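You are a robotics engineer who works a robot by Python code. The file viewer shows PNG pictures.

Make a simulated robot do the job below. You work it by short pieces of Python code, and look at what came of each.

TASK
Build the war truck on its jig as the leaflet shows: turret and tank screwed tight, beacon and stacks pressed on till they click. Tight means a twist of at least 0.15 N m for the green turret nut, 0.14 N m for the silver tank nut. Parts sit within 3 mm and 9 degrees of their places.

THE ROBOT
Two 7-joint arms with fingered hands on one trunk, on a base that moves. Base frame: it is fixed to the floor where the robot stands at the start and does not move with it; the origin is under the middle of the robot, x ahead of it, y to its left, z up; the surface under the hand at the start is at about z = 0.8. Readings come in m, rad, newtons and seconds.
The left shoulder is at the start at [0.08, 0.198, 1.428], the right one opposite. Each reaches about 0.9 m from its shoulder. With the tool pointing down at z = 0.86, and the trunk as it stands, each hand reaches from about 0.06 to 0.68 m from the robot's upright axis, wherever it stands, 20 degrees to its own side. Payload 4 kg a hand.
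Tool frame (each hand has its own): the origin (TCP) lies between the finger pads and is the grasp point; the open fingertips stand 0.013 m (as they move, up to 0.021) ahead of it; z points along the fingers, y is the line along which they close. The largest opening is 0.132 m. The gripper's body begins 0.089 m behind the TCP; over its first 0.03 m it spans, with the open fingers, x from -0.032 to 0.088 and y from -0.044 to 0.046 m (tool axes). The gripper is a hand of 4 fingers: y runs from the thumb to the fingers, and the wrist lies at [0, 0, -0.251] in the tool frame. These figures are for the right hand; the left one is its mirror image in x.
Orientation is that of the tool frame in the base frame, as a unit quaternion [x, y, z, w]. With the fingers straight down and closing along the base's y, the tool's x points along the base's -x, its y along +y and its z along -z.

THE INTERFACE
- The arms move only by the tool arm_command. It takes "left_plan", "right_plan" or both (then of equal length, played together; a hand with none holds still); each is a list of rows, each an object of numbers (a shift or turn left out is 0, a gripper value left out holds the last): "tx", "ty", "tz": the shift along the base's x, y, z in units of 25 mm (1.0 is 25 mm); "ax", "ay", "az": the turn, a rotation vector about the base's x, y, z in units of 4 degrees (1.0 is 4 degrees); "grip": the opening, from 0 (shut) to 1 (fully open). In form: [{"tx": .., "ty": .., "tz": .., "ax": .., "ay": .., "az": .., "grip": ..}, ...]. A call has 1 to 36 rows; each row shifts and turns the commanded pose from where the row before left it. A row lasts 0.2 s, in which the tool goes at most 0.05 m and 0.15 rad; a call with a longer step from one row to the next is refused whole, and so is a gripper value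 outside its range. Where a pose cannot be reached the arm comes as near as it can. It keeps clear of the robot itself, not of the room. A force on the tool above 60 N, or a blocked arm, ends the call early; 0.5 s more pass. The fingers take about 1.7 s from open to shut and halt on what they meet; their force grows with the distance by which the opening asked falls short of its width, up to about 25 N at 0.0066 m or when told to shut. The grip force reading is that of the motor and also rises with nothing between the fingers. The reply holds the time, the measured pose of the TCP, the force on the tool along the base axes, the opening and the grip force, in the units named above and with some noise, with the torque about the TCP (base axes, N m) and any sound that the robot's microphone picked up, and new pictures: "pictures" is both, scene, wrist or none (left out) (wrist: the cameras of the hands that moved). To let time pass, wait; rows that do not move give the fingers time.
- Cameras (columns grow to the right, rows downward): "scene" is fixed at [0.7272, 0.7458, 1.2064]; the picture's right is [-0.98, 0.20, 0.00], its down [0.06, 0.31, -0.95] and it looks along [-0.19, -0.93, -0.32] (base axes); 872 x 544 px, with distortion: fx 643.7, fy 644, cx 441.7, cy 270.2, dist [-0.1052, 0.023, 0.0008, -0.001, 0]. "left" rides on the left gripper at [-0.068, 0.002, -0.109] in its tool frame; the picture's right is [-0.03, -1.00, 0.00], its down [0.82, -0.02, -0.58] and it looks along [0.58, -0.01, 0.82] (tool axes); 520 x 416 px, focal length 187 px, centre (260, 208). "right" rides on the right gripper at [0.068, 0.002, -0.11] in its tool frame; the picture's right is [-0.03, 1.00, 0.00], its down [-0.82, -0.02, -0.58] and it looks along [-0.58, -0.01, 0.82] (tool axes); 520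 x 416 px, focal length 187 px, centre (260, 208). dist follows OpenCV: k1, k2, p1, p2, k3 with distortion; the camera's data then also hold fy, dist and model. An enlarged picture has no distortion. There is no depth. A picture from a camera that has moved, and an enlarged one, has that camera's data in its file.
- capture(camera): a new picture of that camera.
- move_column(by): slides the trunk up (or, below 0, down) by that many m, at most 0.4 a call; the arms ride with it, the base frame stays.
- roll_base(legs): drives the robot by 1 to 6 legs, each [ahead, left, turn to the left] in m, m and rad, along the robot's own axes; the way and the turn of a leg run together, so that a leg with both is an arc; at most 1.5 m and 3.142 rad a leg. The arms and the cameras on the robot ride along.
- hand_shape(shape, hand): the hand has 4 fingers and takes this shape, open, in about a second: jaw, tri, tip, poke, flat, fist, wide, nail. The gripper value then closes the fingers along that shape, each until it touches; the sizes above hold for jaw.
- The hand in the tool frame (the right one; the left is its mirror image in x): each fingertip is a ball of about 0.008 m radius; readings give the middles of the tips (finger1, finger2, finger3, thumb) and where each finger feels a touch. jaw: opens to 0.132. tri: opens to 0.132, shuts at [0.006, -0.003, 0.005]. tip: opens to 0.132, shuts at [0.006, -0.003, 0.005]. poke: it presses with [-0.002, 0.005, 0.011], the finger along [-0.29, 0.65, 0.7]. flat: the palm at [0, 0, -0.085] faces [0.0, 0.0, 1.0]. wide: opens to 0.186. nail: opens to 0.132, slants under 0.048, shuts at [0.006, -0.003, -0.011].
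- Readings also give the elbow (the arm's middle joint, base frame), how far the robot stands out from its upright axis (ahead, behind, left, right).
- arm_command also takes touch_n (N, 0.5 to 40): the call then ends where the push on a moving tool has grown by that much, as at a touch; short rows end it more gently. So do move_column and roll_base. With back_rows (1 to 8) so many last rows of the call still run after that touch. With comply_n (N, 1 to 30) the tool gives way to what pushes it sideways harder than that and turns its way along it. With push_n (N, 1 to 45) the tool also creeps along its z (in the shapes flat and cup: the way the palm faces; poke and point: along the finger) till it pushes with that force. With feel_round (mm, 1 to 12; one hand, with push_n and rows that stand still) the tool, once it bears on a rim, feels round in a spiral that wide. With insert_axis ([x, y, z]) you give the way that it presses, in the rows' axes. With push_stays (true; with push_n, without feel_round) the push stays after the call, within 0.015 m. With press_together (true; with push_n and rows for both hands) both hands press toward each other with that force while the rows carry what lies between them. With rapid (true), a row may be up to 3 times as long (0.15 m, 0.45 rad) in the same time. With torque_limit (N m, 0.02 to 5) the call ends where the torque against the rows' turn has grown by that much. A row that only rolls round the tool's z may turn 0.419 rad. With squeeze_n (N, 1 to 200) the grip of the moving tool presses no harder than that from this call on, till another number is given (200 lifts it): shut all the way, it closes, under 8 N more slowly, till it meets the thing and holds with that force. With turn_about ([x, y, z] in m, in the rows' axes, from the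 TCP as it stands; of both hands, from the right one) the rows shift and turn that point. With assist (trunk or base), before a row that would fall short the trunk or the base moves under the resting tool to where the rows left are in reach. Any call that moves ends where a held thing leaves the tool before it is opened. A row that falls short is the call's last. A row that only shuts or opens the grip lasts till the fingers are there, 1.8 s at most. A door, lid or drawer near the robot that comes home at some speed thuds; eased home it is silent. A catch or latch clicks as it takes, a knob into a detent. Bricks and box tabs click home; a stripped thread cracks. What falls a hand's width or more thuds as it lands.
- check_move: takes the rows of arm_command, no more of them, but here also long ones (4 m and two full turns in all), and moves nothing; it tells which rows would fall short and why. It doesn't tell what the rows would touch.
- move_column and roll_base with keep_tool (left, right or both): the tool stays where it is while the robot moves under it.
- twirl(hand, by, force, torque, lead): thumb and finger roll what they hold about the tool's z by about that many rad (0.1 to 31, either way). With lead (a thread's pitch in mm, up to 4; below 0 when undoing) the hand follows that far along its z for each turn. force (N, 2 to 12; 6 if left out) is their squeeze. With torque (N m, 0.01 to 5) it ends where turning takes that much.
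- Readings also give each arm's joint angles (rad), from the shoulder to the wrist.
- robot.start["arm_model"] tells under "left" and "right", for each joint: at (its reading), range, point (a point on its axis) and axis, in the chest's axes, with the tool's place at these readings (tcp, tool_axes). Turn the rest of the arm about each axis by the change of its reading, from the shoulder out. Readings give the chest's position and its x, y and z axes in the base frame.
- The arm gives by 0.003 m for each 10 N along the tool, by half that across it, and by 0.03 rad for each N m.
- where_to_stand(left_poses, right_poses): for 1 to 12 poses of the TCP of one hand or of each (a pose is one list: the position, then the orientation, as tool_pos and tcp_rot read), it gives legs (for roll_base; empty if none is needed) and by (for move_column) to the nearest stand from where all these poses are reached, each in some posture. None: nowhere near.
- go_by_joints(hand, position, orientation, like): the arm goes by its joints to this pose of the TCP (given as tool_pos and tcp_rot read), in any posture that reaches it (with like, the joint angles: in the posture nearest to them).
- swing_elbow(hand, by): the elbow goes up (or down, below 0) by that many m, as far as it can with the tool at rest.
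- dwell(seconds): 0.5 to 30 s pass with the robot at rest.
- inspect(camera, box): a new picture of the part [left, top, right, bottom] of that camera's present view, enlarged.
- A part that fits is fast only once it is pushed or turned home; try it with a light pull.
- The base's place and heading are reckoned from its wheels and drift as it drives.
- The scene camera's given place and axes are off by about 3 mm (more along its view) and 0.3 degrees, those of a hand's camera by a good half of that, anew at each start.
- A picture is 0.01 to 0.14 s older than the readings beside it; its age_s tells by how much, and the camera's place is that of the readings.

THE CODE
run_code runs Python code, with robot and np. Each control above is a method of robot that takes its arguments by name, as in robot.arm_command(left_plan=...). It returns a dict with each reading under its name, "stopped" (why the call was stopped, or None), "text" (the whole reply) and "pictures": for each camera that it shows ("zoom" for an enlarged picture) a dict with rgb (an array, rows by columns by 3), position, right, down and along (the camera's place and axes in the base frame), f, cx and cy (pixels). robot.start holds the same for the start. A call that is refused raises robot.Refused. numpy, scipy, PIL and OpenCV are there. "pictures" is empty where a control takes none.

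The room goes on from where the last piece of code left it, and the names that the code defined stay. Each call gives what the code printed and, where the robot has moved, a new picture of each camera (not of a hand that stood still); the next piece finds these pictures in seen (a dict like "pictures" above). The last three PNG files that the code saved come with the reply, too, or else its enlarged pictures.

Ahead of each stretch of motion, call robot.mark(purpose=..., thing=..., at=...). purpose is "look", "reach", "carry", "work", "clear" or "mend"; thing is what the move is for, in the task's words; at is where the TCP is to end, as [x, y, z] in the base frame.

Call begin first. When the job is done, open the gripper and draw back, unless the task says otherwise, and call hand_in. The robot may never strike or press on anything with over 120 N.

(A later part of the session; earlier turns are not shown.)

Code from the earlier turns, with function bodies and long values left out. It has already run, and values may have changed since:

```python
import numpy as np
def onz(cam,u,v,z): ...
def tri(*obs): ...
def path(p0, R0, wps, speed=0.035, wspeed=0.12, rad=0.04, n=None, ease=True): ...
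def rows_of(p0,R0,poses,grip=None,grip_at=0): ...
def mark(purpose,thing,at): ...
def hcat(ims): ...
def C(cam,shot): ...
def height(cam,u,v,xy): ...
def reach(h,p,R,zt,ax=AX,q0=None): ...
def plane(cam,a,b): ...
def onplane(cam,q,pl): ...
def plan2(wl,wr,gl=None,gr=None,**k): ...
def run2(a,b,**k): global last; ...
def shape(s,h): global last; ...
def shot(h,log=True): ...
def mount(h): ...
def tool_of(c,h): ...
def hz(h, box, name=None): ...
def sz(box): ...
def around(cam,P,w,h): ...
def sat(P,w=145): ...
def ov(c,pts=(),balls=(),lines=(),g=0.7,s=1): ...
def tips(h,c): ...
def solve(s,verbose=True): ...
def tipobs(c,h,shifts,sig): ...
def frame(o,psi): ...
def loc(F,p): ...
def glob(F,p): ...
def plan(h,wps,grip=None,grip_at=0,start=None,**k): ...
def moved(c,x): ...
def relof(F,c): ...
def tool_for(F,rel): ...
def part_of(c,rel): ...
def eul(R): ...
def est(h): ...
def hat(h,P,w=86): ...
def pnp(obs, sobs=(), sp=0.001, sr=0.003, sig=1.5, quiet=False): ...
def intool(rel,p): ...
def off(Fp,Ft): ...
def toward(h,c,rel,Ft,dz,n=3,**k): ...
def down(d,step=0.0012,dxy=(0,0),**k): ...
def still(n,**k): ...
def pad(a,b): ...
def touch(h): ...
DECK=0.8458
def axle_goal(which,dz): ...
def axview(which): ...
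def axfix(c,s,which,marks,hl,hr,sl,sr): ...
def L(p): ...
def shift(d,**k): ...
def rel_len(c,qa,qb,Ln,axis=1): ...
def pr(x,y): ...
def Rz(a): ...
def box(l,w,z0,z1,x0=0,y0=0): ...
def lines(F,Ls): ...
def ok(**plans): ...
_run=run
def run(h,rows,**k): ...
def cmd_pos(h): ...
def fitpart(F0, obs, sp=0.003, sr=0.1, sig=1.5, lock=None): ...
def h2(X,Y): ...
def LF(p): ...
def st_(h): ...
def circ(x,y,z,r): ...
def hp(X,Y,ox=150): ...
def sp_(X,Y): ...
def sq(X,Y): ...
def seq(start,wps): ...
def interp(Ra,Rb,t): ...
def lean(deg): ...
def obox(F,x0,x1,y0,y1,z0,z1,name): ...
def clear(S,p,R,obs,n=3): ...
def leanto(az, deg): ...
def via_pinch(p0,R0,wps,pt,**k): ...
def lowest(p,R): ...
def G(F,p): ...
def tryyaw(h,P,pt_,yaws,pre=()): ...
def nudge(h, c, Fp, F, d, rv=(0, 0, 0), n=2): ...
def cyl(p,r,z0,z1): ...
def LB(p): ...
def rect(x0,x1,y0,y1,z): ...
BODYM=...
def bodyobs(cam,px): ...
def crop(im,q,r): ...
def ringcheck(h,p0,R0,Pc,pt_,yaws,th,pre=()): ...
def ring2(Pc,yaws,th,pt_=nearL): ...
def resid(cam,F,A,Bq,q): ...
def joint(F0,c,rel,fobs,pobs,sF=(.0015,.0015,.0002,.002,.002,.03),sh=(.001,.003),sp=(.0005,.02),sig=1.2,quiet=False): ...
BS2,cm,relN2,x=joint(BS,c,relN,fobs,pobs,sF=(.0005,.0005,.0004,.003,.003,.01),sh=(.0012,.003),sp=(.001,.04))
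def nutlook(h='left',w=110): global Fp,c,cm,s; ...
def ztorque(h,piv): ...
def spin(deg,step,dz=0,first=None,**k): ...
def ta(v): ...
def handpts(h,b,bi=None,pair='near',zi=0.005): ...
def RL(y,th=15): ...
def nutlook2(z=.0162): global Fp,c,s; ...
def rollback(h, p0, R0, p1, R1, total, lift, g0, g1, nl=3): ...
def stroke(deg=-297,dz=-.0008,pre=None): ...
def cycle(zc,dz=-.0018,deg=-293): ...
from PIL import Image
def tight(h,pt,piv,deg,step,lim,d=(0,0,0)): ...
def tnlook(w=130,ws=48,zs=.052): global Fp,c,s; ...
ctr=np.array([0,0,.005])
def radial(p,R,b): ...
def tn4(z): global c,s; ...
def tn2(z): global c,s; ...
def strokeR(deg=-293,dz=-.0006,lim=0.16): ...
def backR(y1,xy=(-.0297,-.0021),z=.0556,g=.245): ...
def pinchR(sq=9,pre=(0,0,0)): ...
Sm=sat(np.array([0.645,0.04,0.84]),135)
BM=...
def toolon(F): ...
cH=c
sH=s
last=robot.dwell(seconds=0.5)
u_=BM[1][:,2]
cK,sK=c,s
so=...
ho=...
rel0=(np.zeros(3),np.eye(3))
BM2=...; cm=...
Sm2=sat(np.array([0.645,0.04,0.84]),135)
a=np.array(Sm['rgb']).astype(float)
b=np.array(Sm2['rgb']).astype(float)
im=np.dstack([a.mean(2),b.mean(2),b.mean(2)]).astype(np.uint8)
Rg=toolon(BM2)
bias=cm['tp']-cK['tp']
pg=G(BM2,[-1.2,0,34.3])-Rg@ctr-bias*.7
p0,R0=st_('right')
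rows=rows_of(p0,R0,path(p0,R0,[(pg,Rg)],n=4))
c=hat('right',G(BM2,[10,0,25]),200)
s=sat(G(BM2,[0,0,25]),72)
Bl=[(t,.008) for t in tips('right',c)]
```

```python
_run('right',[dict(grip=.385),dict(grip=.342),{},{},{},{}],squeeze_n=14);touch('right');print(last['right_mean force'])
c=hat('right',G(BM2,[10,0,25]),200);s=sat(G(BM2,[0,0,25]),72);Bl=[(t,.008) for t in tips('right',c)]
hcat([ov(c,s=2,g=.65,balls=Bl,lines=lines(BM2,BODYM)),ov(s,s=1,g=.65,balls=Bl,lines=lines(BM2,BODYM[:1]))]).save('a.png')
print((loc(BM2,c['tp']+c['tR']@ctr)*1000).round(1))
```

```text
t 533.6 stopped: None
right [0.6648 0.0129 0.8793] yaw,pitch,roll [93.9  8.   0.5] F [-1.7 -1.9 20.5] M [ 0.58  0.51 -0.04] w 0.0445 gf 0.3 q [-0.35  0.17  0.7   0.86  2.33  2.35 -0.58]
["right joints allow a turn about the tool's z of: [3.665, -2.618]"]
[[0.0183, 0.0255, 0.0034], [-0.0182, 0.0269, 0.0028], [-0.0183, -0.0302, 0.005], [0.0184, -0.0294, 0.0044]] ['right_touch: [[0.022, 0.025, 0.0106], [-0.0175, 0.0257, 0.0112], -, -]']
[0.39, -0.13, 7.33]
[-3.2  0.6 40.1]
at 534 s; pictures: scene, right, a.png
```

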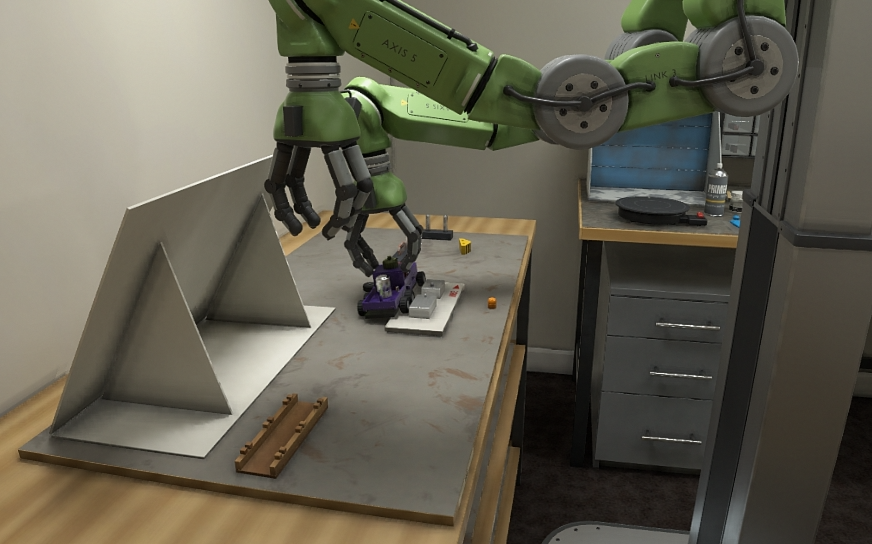

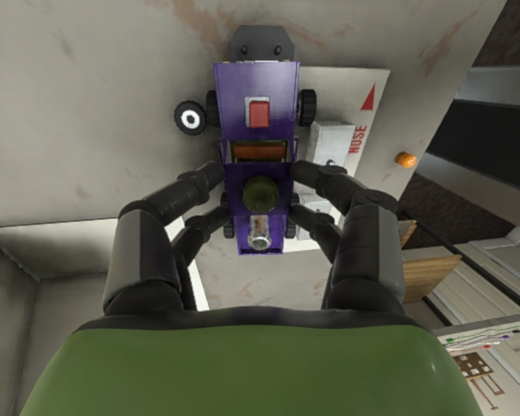

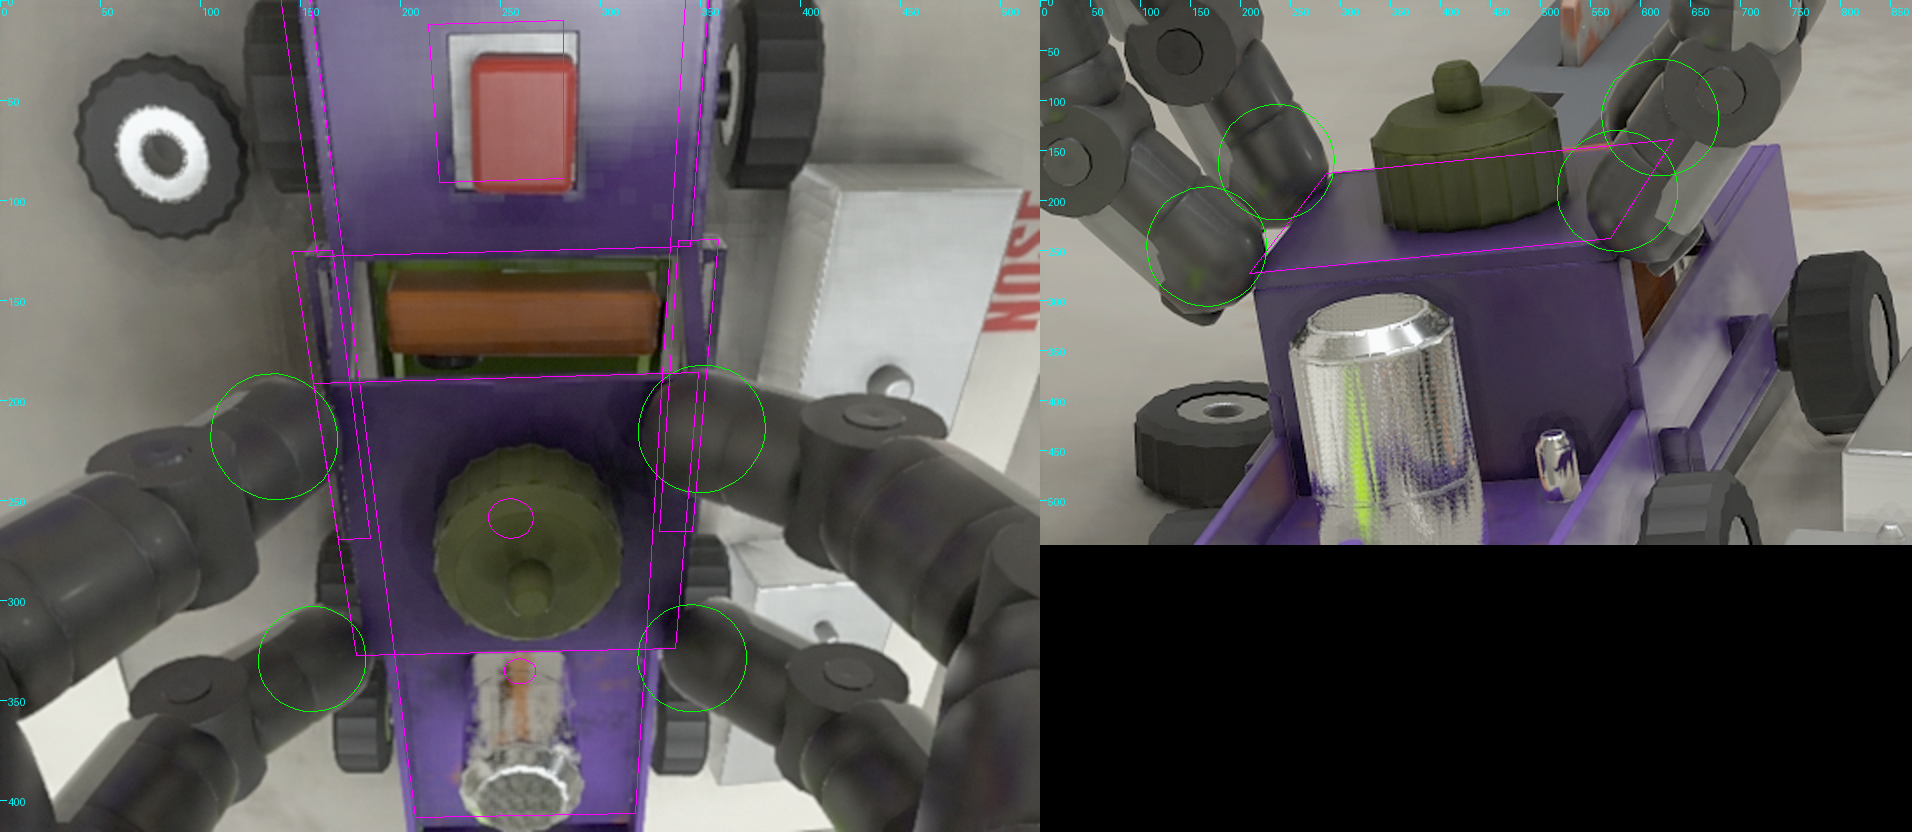

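```python
u_=BM2[1][:,2]
_run('right',[shift(u_*.004),shift(u_*.003),dict(grip=.48),{},{}]);touch('right');print(last['right_mean force'])
import linecache
keys=sorted([k for k in linecache.cache if k.startswith('code')],key=lambda k:int(k[4:]))
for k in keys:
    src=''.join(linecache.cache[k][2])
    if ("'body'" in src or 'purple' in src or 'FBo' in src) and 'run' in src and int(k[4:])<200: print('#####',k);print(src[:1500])
Image.fromarray(np.zeros((8,8,3),np.uint8)).save('t.png')
```

```text
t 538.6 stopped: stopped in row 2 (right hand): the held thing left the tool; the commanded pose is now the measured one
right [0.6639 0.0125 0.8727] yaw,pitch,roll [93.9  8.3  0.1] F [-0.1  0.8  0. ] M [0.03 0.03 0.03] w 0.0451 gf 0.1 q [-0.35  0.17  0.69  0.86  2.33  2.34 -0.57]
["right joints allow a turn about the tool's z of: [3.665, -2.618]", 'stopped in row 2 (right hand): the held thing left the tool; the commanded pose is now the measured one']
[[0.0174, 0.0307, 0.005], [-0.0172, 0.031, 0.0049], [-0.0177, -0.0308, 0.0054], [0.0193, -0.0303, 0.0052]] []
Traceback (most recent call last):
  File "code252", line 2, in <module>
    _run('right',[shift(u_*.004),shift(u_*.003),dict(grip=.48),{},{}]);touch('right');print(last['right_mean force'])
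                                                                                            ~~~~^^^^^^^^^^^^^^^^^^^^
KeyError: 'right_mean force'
at 539 s; pictures: scene, right
```

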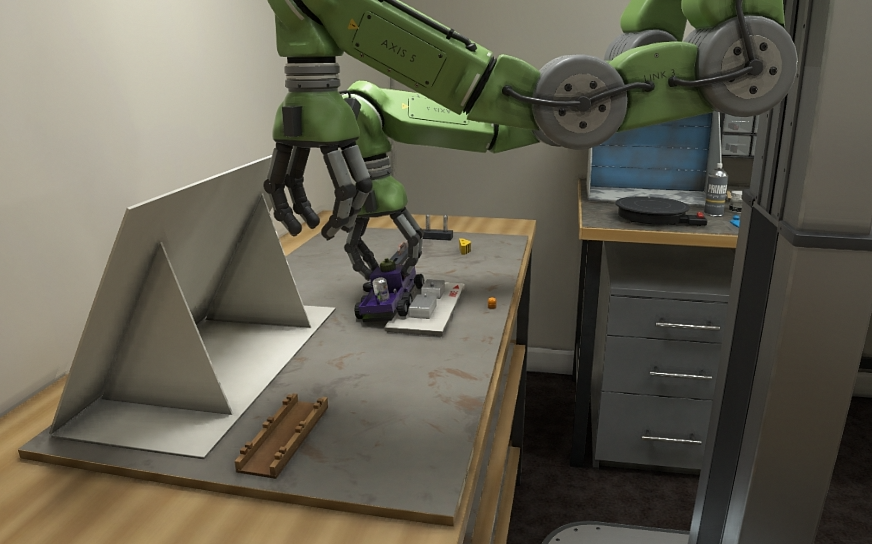

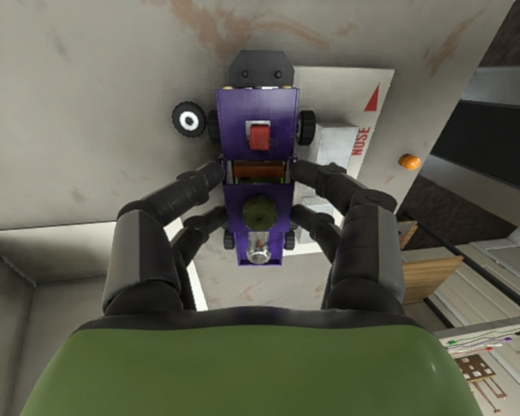

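```python
import linecache
keys=sorted([k for k in linecache.cache if k.startswith('code')],key=lambda k:int(k[4:]))
print(len(keys))
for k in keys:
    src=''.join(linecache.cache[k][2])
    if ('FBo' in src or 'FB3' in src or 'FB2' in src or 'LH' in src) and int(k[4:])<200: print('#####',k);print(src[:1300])
c=hat('right',G(BM2,[0,0,25]),200);s=sat(G(BM2,[-10,0,20]),100);Bl=[(t,.008) for t in tips('right',c)]
ov(c,s=3,g=.65,balls=Bl).save('a.png');ov(s,s=2,g=.65,balls=Bl).save('b.png')
```

```text
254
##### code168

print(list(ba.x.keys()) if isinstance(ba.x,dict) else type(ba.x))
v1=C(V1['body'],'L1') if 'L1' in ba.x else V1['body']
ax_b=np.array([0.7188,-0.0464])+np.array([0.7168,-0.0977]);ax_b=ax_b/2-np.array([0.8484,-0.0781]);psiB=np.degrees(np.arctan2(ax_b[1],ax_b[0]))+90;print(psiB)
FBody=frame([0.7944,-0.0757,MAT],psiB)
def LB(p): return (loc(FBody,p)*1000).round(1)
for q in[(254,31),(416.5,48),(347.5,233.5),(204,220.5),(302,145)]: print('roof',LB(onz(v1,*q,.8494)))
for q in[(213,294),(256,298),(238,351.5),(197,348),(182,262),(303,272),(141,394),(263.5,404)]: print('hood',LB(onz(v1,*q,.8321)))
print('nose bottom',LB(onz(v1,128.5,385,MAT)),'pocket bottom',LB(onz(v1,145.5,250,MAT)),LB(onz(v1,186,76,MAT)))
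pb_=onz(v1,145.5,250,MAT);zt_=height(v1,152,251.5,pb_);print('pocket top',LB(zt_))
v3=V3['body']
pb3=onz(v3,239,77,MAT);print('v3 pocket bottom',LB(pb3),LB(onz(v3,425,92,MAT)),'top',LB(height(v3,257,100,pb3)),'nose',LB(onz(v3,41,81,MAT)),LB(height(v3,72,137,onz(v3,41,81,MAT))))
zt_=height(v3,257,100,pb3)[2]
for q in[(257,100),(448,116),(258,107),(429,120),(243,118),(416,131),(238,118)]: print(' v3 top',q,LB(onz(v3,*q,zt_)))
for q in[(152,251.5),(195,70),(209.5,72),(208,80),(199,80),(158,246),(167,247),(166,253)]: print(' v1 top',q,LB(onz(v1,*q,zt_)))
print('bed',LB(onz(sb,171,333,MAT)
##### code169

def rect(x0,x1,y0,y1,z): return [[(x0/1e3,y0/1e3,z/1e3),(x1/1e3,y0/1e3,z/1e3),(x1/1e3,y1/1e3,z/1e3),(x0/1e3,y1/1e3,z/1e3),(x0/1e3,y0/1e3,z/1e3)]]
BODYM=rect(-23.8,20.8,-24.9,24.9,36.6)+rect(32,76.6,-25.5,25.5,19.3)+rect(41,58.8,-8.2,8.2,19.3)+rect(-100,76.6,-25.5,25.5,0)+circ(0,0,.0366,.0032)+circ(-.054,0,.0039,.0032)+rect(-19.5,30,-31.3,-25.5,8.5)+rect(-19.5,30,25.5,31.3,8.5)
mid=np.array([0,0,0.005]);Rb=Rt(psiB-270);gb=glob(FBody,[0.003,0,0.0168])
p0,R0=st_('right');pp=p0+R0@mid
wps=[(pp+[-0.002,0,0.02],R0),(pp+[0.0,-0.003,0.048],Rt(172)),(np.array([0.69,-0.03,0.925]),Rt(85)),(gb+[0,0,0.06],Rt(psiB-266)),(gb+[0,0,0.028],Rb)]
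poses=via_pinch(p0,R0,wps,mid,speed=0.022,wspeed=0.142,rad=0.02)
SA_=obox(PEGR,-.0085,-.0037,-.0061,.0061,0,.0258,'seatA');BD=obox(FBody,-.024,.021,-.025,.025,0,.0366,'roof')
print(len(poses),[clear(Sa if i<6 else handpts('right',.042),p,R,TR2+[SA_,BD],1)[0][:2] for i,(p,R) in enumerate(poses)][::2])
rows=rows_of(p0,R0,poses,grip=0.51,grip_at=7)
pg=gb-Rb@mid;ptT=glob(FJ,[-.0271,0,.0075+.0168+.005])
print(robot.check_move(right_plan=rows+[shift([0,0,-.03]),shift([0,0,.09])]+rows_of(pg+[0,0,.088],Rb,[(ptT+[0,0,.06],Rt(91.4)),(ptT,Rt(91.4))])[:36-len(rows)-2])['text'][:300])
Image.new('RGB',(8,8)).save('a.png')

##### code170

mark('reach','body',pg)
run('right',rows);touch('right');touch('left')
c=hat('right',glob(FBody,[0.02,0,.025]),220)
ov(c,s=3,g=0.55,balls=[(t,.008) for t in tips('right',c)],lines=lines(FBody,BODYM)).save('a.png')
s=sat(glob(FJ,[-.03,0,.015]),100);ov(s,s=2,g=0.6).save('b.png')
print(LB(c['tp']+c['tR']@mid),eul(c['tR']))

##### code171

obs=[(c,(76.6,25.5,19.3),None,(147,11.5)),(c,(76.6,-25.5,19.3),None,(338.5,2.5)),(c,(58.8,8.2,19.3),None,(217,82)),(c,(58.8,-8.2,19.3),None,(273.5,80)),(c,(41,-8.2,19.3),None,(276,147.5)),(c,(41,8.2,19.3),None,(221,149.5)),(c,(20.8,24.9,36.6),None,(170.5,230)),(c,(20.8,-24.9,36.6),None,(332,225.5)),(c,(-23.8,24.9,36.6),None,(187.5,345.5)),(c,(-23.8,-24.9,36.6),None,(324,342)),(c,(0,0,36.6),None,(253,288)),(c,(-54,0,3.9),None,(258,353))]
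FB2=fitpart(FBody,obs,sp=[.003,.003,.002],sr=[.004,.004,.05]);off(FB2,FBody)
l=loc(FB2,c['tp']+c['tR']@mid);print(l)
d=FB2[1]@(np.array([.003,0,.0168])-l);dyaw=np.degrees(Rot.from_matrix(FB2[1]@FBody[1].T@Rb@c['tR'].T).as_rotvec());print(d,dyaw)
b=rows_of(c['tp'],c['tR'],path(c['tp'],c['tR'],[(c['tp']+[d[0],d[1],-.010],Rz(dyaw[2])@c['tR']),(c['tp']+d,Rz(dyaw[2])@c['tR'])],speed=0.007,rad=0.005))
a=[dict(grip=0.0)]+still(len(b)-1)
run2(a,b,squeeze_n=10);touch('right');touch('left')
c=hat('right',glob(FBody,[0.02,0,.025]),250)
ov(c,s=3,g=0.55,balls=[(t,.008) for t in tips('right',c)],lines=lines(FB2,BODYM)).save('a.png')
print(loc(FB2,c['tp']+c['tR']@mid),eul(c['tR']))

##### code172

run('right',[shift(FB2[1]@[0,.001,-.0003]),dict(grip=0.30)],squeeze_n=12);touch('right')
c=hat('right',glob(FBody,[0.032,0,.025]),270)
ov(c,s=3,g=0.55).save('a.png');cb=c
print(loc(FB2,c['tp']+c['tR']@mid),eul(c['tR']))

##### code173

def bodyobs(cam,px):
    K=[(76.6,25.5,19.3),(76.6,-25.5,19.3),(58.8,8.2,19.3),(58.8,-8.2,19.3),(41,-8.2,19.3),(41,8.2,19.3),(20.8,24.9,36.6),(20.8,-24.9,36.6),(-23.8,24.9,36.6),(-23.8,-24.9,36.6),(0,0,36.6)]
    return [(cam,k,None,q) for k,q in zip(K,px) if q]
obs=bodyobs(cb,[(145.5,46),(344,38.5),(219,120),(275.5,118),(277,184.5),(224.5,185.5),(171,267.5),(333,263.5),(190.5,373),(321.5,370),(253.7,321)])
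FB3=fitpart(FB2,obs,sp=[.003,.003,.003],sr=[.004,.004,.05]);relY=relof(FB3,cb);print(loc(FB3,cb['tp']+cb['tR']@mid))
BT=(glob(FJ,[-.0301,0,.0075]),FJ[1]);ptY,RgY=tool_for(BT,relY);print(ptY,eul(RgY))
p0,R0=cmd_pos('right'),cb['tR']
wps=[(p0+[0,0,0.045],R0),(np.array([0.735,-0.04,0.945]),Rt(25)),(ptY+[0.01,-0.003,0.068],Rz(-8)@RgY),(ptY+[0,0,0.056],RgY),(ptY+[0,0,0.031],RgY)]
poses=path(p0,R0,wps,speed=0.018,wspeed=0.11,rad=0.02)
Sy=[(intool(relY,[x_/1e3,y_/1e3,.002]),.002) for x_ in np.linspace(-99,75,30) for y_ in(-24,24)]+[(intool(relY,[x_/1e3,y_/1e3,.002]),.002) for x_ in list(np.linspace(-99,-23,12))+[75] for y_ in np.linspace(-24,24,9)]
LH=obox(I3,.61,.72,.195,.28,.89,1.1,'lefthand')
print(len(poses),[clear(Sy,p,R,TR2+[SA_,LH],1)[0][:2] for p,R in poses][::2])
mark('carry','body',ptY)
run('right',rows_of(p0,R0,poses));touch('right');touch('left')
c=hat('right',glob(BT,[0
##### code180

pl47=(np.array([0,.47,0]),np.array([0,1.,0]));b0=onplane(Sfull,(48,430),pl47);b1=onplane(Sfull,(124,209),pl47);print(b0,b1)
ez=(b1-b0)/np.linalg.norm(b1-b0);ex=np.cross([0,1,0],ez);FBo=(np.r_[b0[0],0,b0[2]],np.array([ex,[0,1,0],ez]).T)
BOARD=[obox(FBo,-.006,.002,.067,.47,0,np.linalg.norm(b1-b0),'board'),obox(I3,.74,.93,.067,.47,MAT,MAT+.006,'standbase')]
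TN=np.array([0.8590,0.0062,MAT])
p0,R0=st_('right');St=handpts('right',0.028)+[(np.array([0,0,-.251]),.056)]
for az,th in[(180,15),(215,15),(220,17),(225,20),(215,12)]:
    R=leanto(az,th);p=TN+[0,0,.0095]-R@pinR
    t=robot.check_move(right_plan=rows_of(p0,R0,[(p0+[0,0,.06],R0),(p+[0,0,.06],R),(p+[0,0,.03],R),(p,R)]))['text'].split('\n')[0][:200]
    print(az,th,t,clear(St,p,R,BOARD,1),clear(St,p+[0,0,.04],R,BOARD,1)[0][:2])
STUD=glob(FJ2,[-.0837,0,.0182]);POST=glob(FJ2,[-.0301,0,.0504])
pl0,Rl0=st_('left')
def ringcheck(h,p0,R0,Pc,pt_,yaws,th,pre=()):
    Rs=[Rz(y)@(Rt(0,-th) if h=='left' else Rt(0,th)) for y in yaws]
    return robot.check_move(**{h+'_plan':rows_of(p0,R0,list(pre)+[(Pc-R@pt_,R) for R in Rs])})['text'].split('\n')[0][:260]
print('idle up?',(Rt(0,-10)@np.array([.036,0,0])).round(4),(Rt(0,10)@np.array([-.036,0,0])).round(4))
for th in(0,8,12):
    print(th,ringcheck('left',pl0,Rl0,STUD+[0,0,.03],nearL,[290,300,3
at 539 s; pictures: a.png, b.png
```

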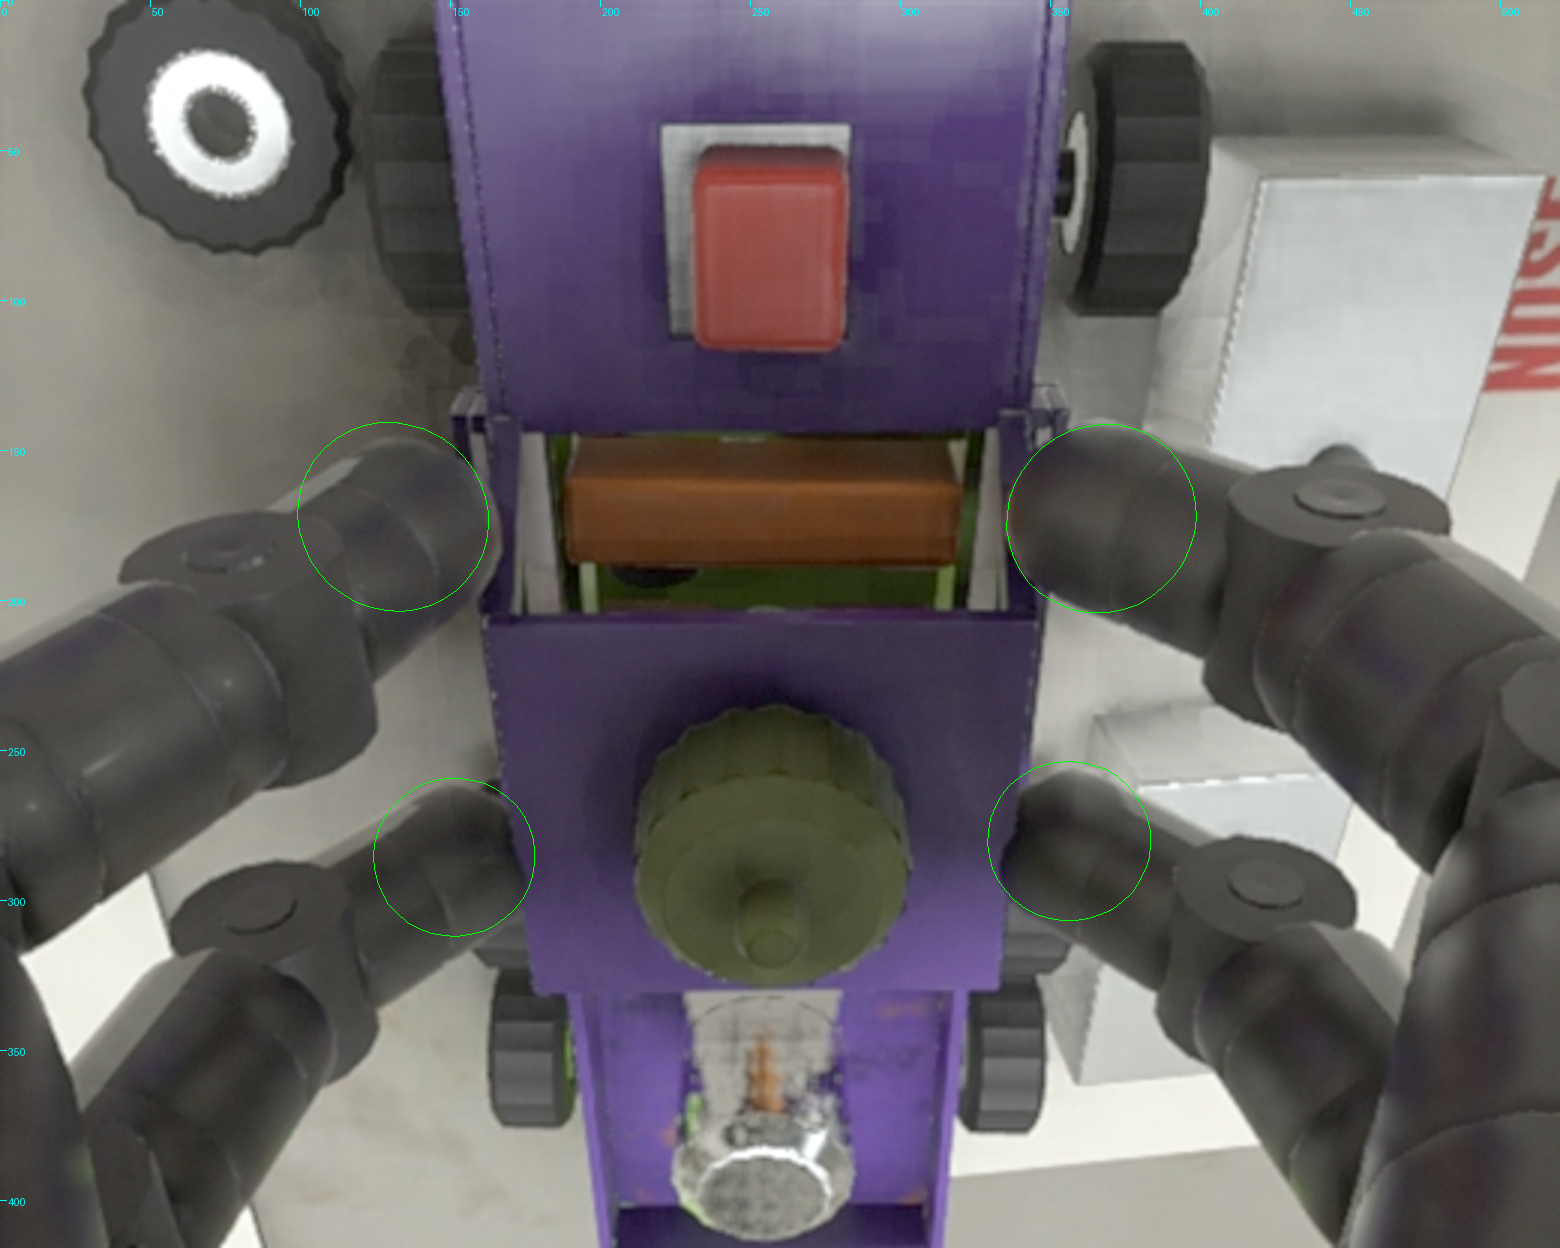

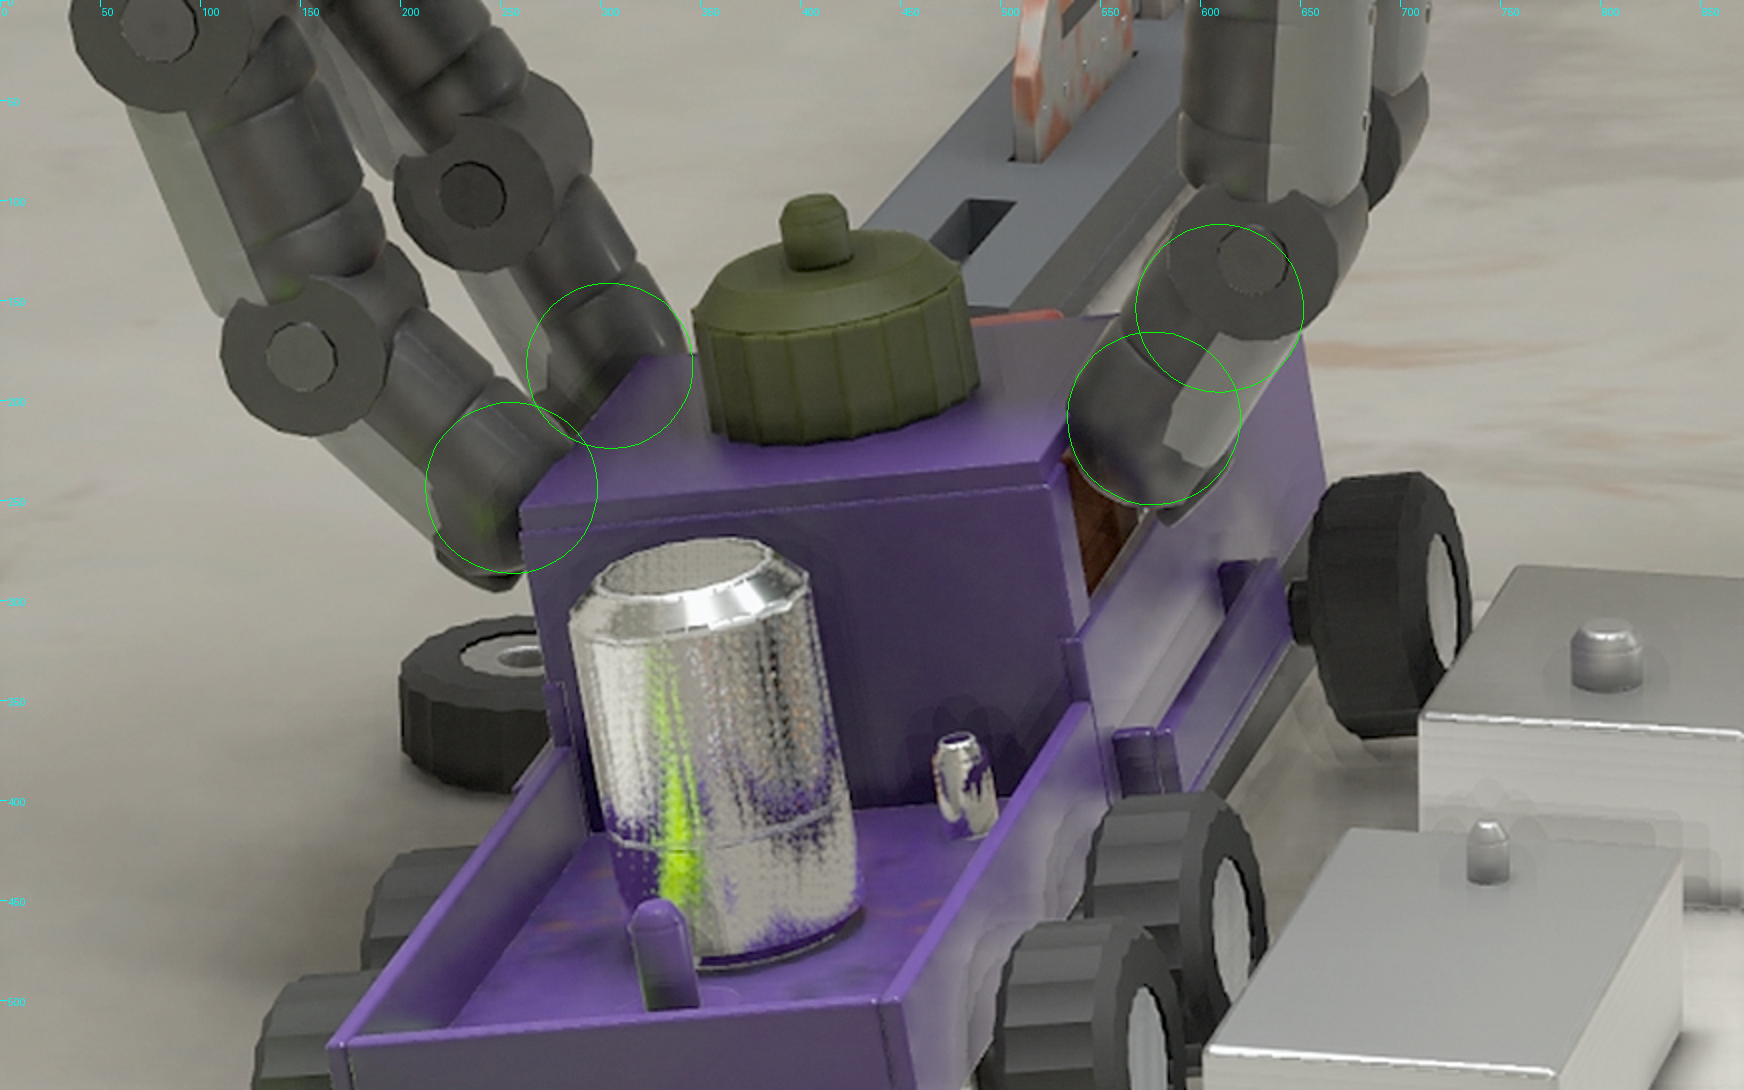

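```python
so=[((-23.8,24.9,36.6),(523,508)),((-23.8,-24.9,36.6),(1040,462)),((20.8,24.9,36.6),(641,355)),((-100,25.5,12.5),(329,1045)),((-100,-25.5,12.5),(898,998))]
ho=[((20.8,24.9,36.6),(488,629)),((20.8,-24.9,36.6),(1036,622)),((-23.8,24.9,36.6),(536,994)),((-23.8,-24.9,36.6),(1000,988)),((58.8,8.2,19.3),(661,125)),((58.8,-8.2,19.3),(851,124)),((41,8.2,19.3),(671,338))]
BM3,cm,_,x=joint(BM2,c,rel0,[(s,A,None,np.array(q)/2) for A,q in so]+[('h',A,None,np.array(q)/3) for A,q in ho],[],sF=(.02,.02,.002,.02,.02,.2))
off(BM3,BM2);print('tool in truck',(loc(BM3,cm['tp']+cm['tR']@ctr)*1000).round(1));bias=cm['tp']-c['tp'];print(bias*1000)
Rg=toolon(BM3);pg=G(BM3,[-2.0,0,30.8])-Rg@ctr-bias*.7
p0,R0=st_('right');mark('mend','war truck',pg)
rows=[dict(grip=.42)]+rows_of(p0,R0,path(p0,R0,[(pg,Rg)],n=4))
run('right',rows+[{},{}],touch_n=3);touch('right')
def tl(F):
    global c,s
    c=hat('right',G(F,[8,0,25]),200);s=sat(G(F,[0,0,25]),72);Bl=[(t,.008) for t in tips('right',c)]
    hcat([ov(c,s=2,g=.65,balls=Bl,lines=lines(F,BODYM[:3])),ov(s,s=2,g=.65,balls=Bl,lines=lines(F,BODYM[:1])).crop((200,0,1500,1090))]).save('a.png')
    print((loc(F,c['tp']+c['tR']@ctr)*1000).round(1))
tl(BM3)
```

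```text
res [-1.8 -1.5  1.5 -1.7  0.4  2.6 -0.5  0.3  0.4  1.1 -1.1 -1.1  1.3 -0.9 -0.1  0.6  0.   0.8 -0.6  0.6  0.7  0.2 -0.5 -0. ] 
x [ -0.3  13.8  -0.1   5.1   0.2 -19.    0.9  -0.8   1.6   0.7  -0.   -0.1   0.    0.    0.    0.    0.    0. ]
part vs place: mm [-13.82   0.6   -0.16] deg [ 0.02  0.44 -1.04]
tool in truck [12.   1.  35.6]
[ 0.8917 -0.7711  1.5624]
t 540.4 stopped: None
right [0.6616 0.0249 0.8685] yaw,pitch,roll [92.7  8.3  0.8] F [-1.   0.2  0.7] M [ 0.01  0.03 -0.01] w 0.0554 gf 0.1 q [-0.37  0.18  0.65  0.87  2.36  2.31 -0.51]
["right joints allow a turn about the tool's z of: [3.665, -2.618]"]
[[0.0187, 0.0352, 0.0059], [-0.0181, 0.0341, 0.0046], [-0.0181, -0.0363, 0.0052], [0.0185, -0.0363, 0.0055]] []
[-1.7 -0.4 29.3]
at 540 s; pictures: scene, right
```

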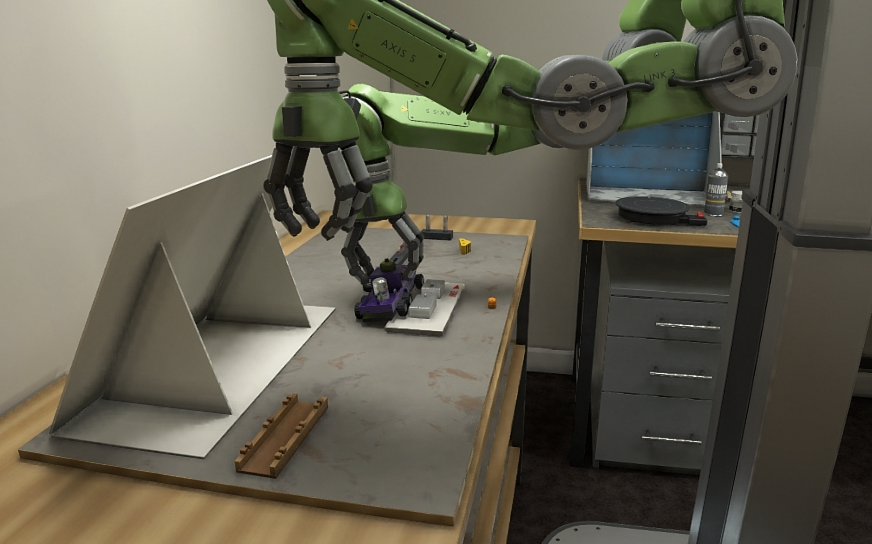

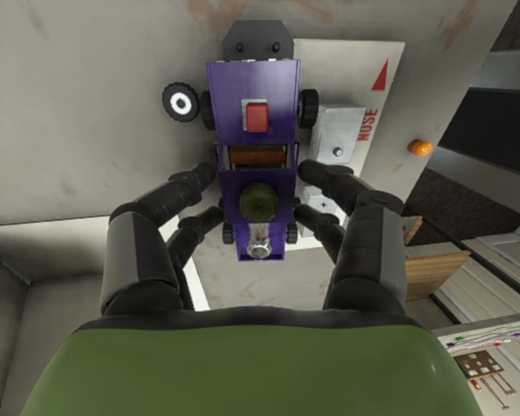

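```python
Image.open('a.png').save('b.png')
```

```text
at 540 s; pictures: none, as the robot has not moved
```

```python
im=Image.open('a.png');print(im.size)
Bl=[(t,.008) for t in tips('right',c)]
ov(c,s=2,g=.65,balls=Bl,lines=lines(BM3,BODYM[:3])).save('c.png');ov(s,s=2,g=.65,balls=Bl,lines=lines(BM3,BODYM[:1])).crop((200,0,1500,1088)).save('d.png')
```

```text
(2340, 1090)
at 540 s; pictures: c.png, d.png
```

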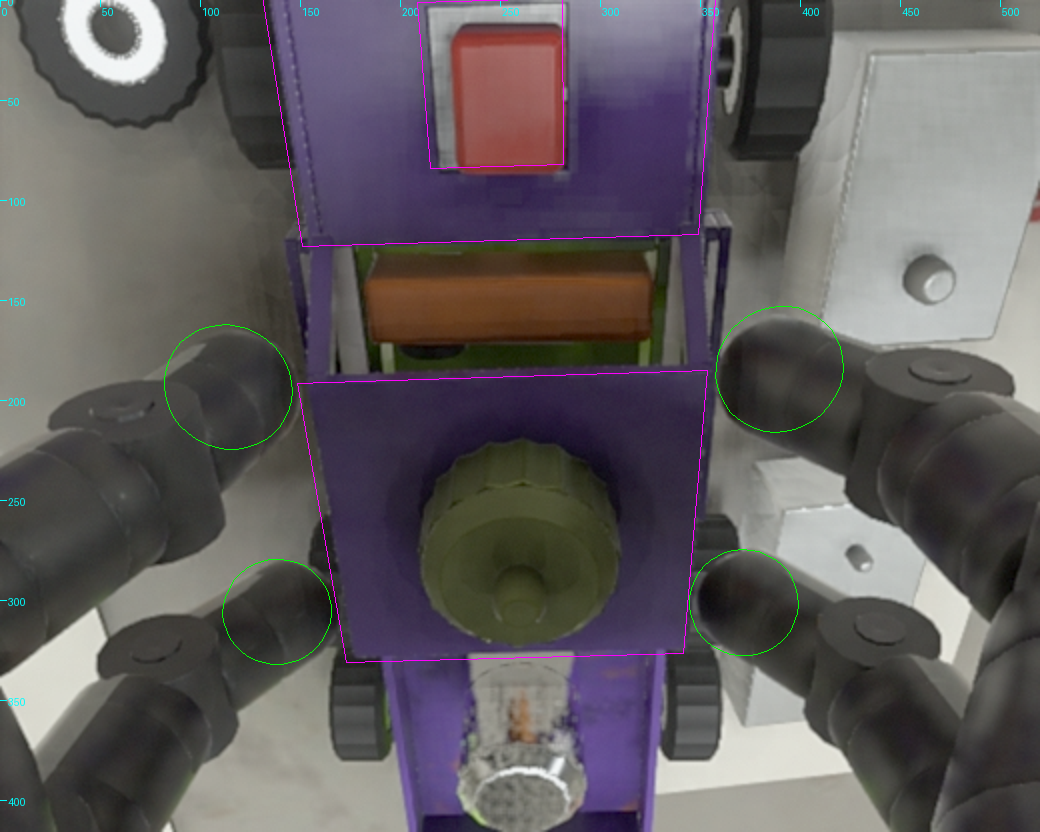

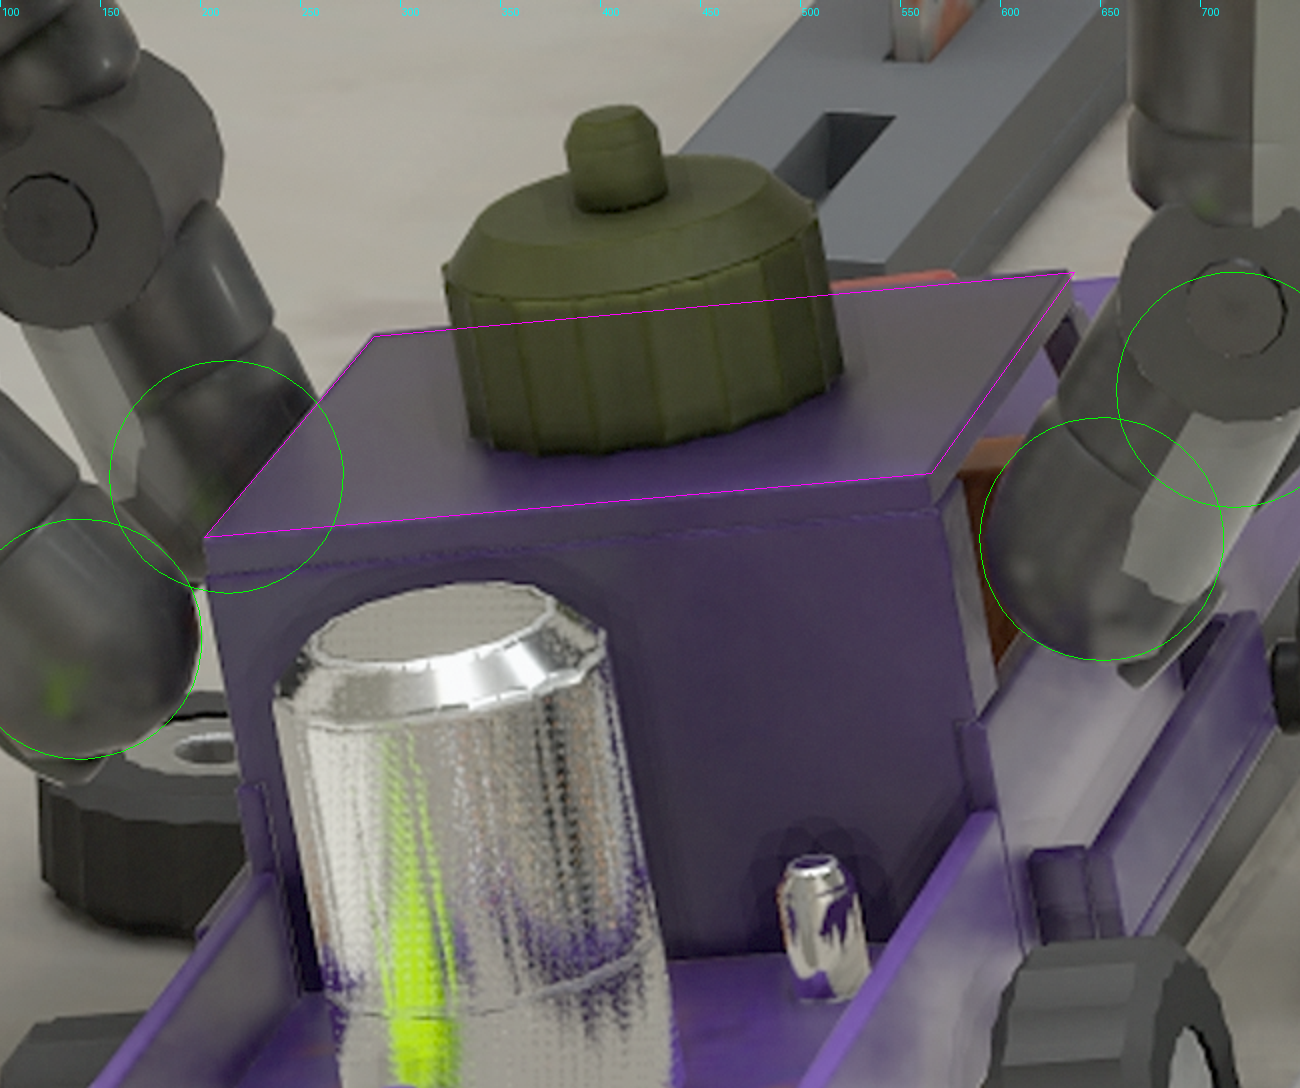

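```python
def tl(F):
    global c,s
    c=hat('right',G(F,[8,0,25]),200);s=sat(G(F,[0,0,25]),84);Bl=[(t,.008) for t in tips('right',c)]
    ov(c,s=2,g=.65,balls=Bl,lines=lines(F,BODYM[:3])).save('c.png');ov(s,s=2,g=.65,balls=Bl,lines=lines(F,BODYM[:1])).save('d.png')
    print((loc(F,c['tp']+c['tR']@ctr)*1000).round(1))
for g in (.385,.355,.325):
    _run('right',[dict(grip=g),{}],squeeze_n=7);touch('right');print(last.get('right_mean force'))
    if abs(last['right_wrist_force'][2])>4: break
tl(BM3)
```

```text
t 541.4 stopped: None
right [0.6614 0.0248 0.8684] yaw,pitch,roll [92.7  8.3  0.8] F [-0.4  0.1  0.1] M [-0.    0.03  0.  ] w 0.0504 gf 0.0 q [-0.37  0.18  0.65  0.87  2.36  2.31 -0.51]
["right joints allow a turn about the tool's z of: [3.665, -2.618]"]
[[0.0176, 0.0334, 0.0057], [-0.0176, 0.034, 0.0064], [-0.0178, -0.0325, 0.0051], [0.0191, -0.0339, 0.0061]] []
[-0.2, 0.01, 0.26]
t 542.1 stopped: None
right [0.6614 0.0249 0.8687] yaw,pitch,roll [92.7  8.3  0.8] F [-0.5  0.5  0.8] M [0.06 0.02 0.03] w 0.0475 gf 0.1 q [-0.37  0.18  0.65  0.87  2.36  2.31 -0.51]
["right joints allow a turn about the tool's z of: [3.665, -2.618]"]
[[0.0174, 0.0326, 0.0051], [-0.0178, 0.033, 0.0058], [-0.0178, -0.0325, 0.0051], [0.019, -0.0318, 0.0043]] []
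[-0.16, 0.5, 0.35]
t 543.5 stopped: None
right [0.6613 0.0249 0.8683] yaw,pitch,roll [92.5  8.3  1.3] F [ 2.6  1.4 -0.5] M [ 0.4  -0.02 -0.16] w 0.036 gf 1.0 q [-0.37  0.18  0.65  0.87  2.37  2.31 -0.51]
["right joints allow a turn about the tool's z of: [3.665, -2.618]"]
[[0.0185, 0.0249, 0.0041], [-0.0177, 0.0235, 0.0039], [-0.018, -0.0235, 0.004], [0.0194, -0.0249, 0.0049]] ['right_touch: [[0.0177, 0.0274, -0.0022], -, -, [0.0181, -0.0226, -0.0011]]']
[0.06, 0.28, 0.37]
[-1.6 -1.2 30. ]
at 544 s; pictures: scene, right, c.png, d.png
```

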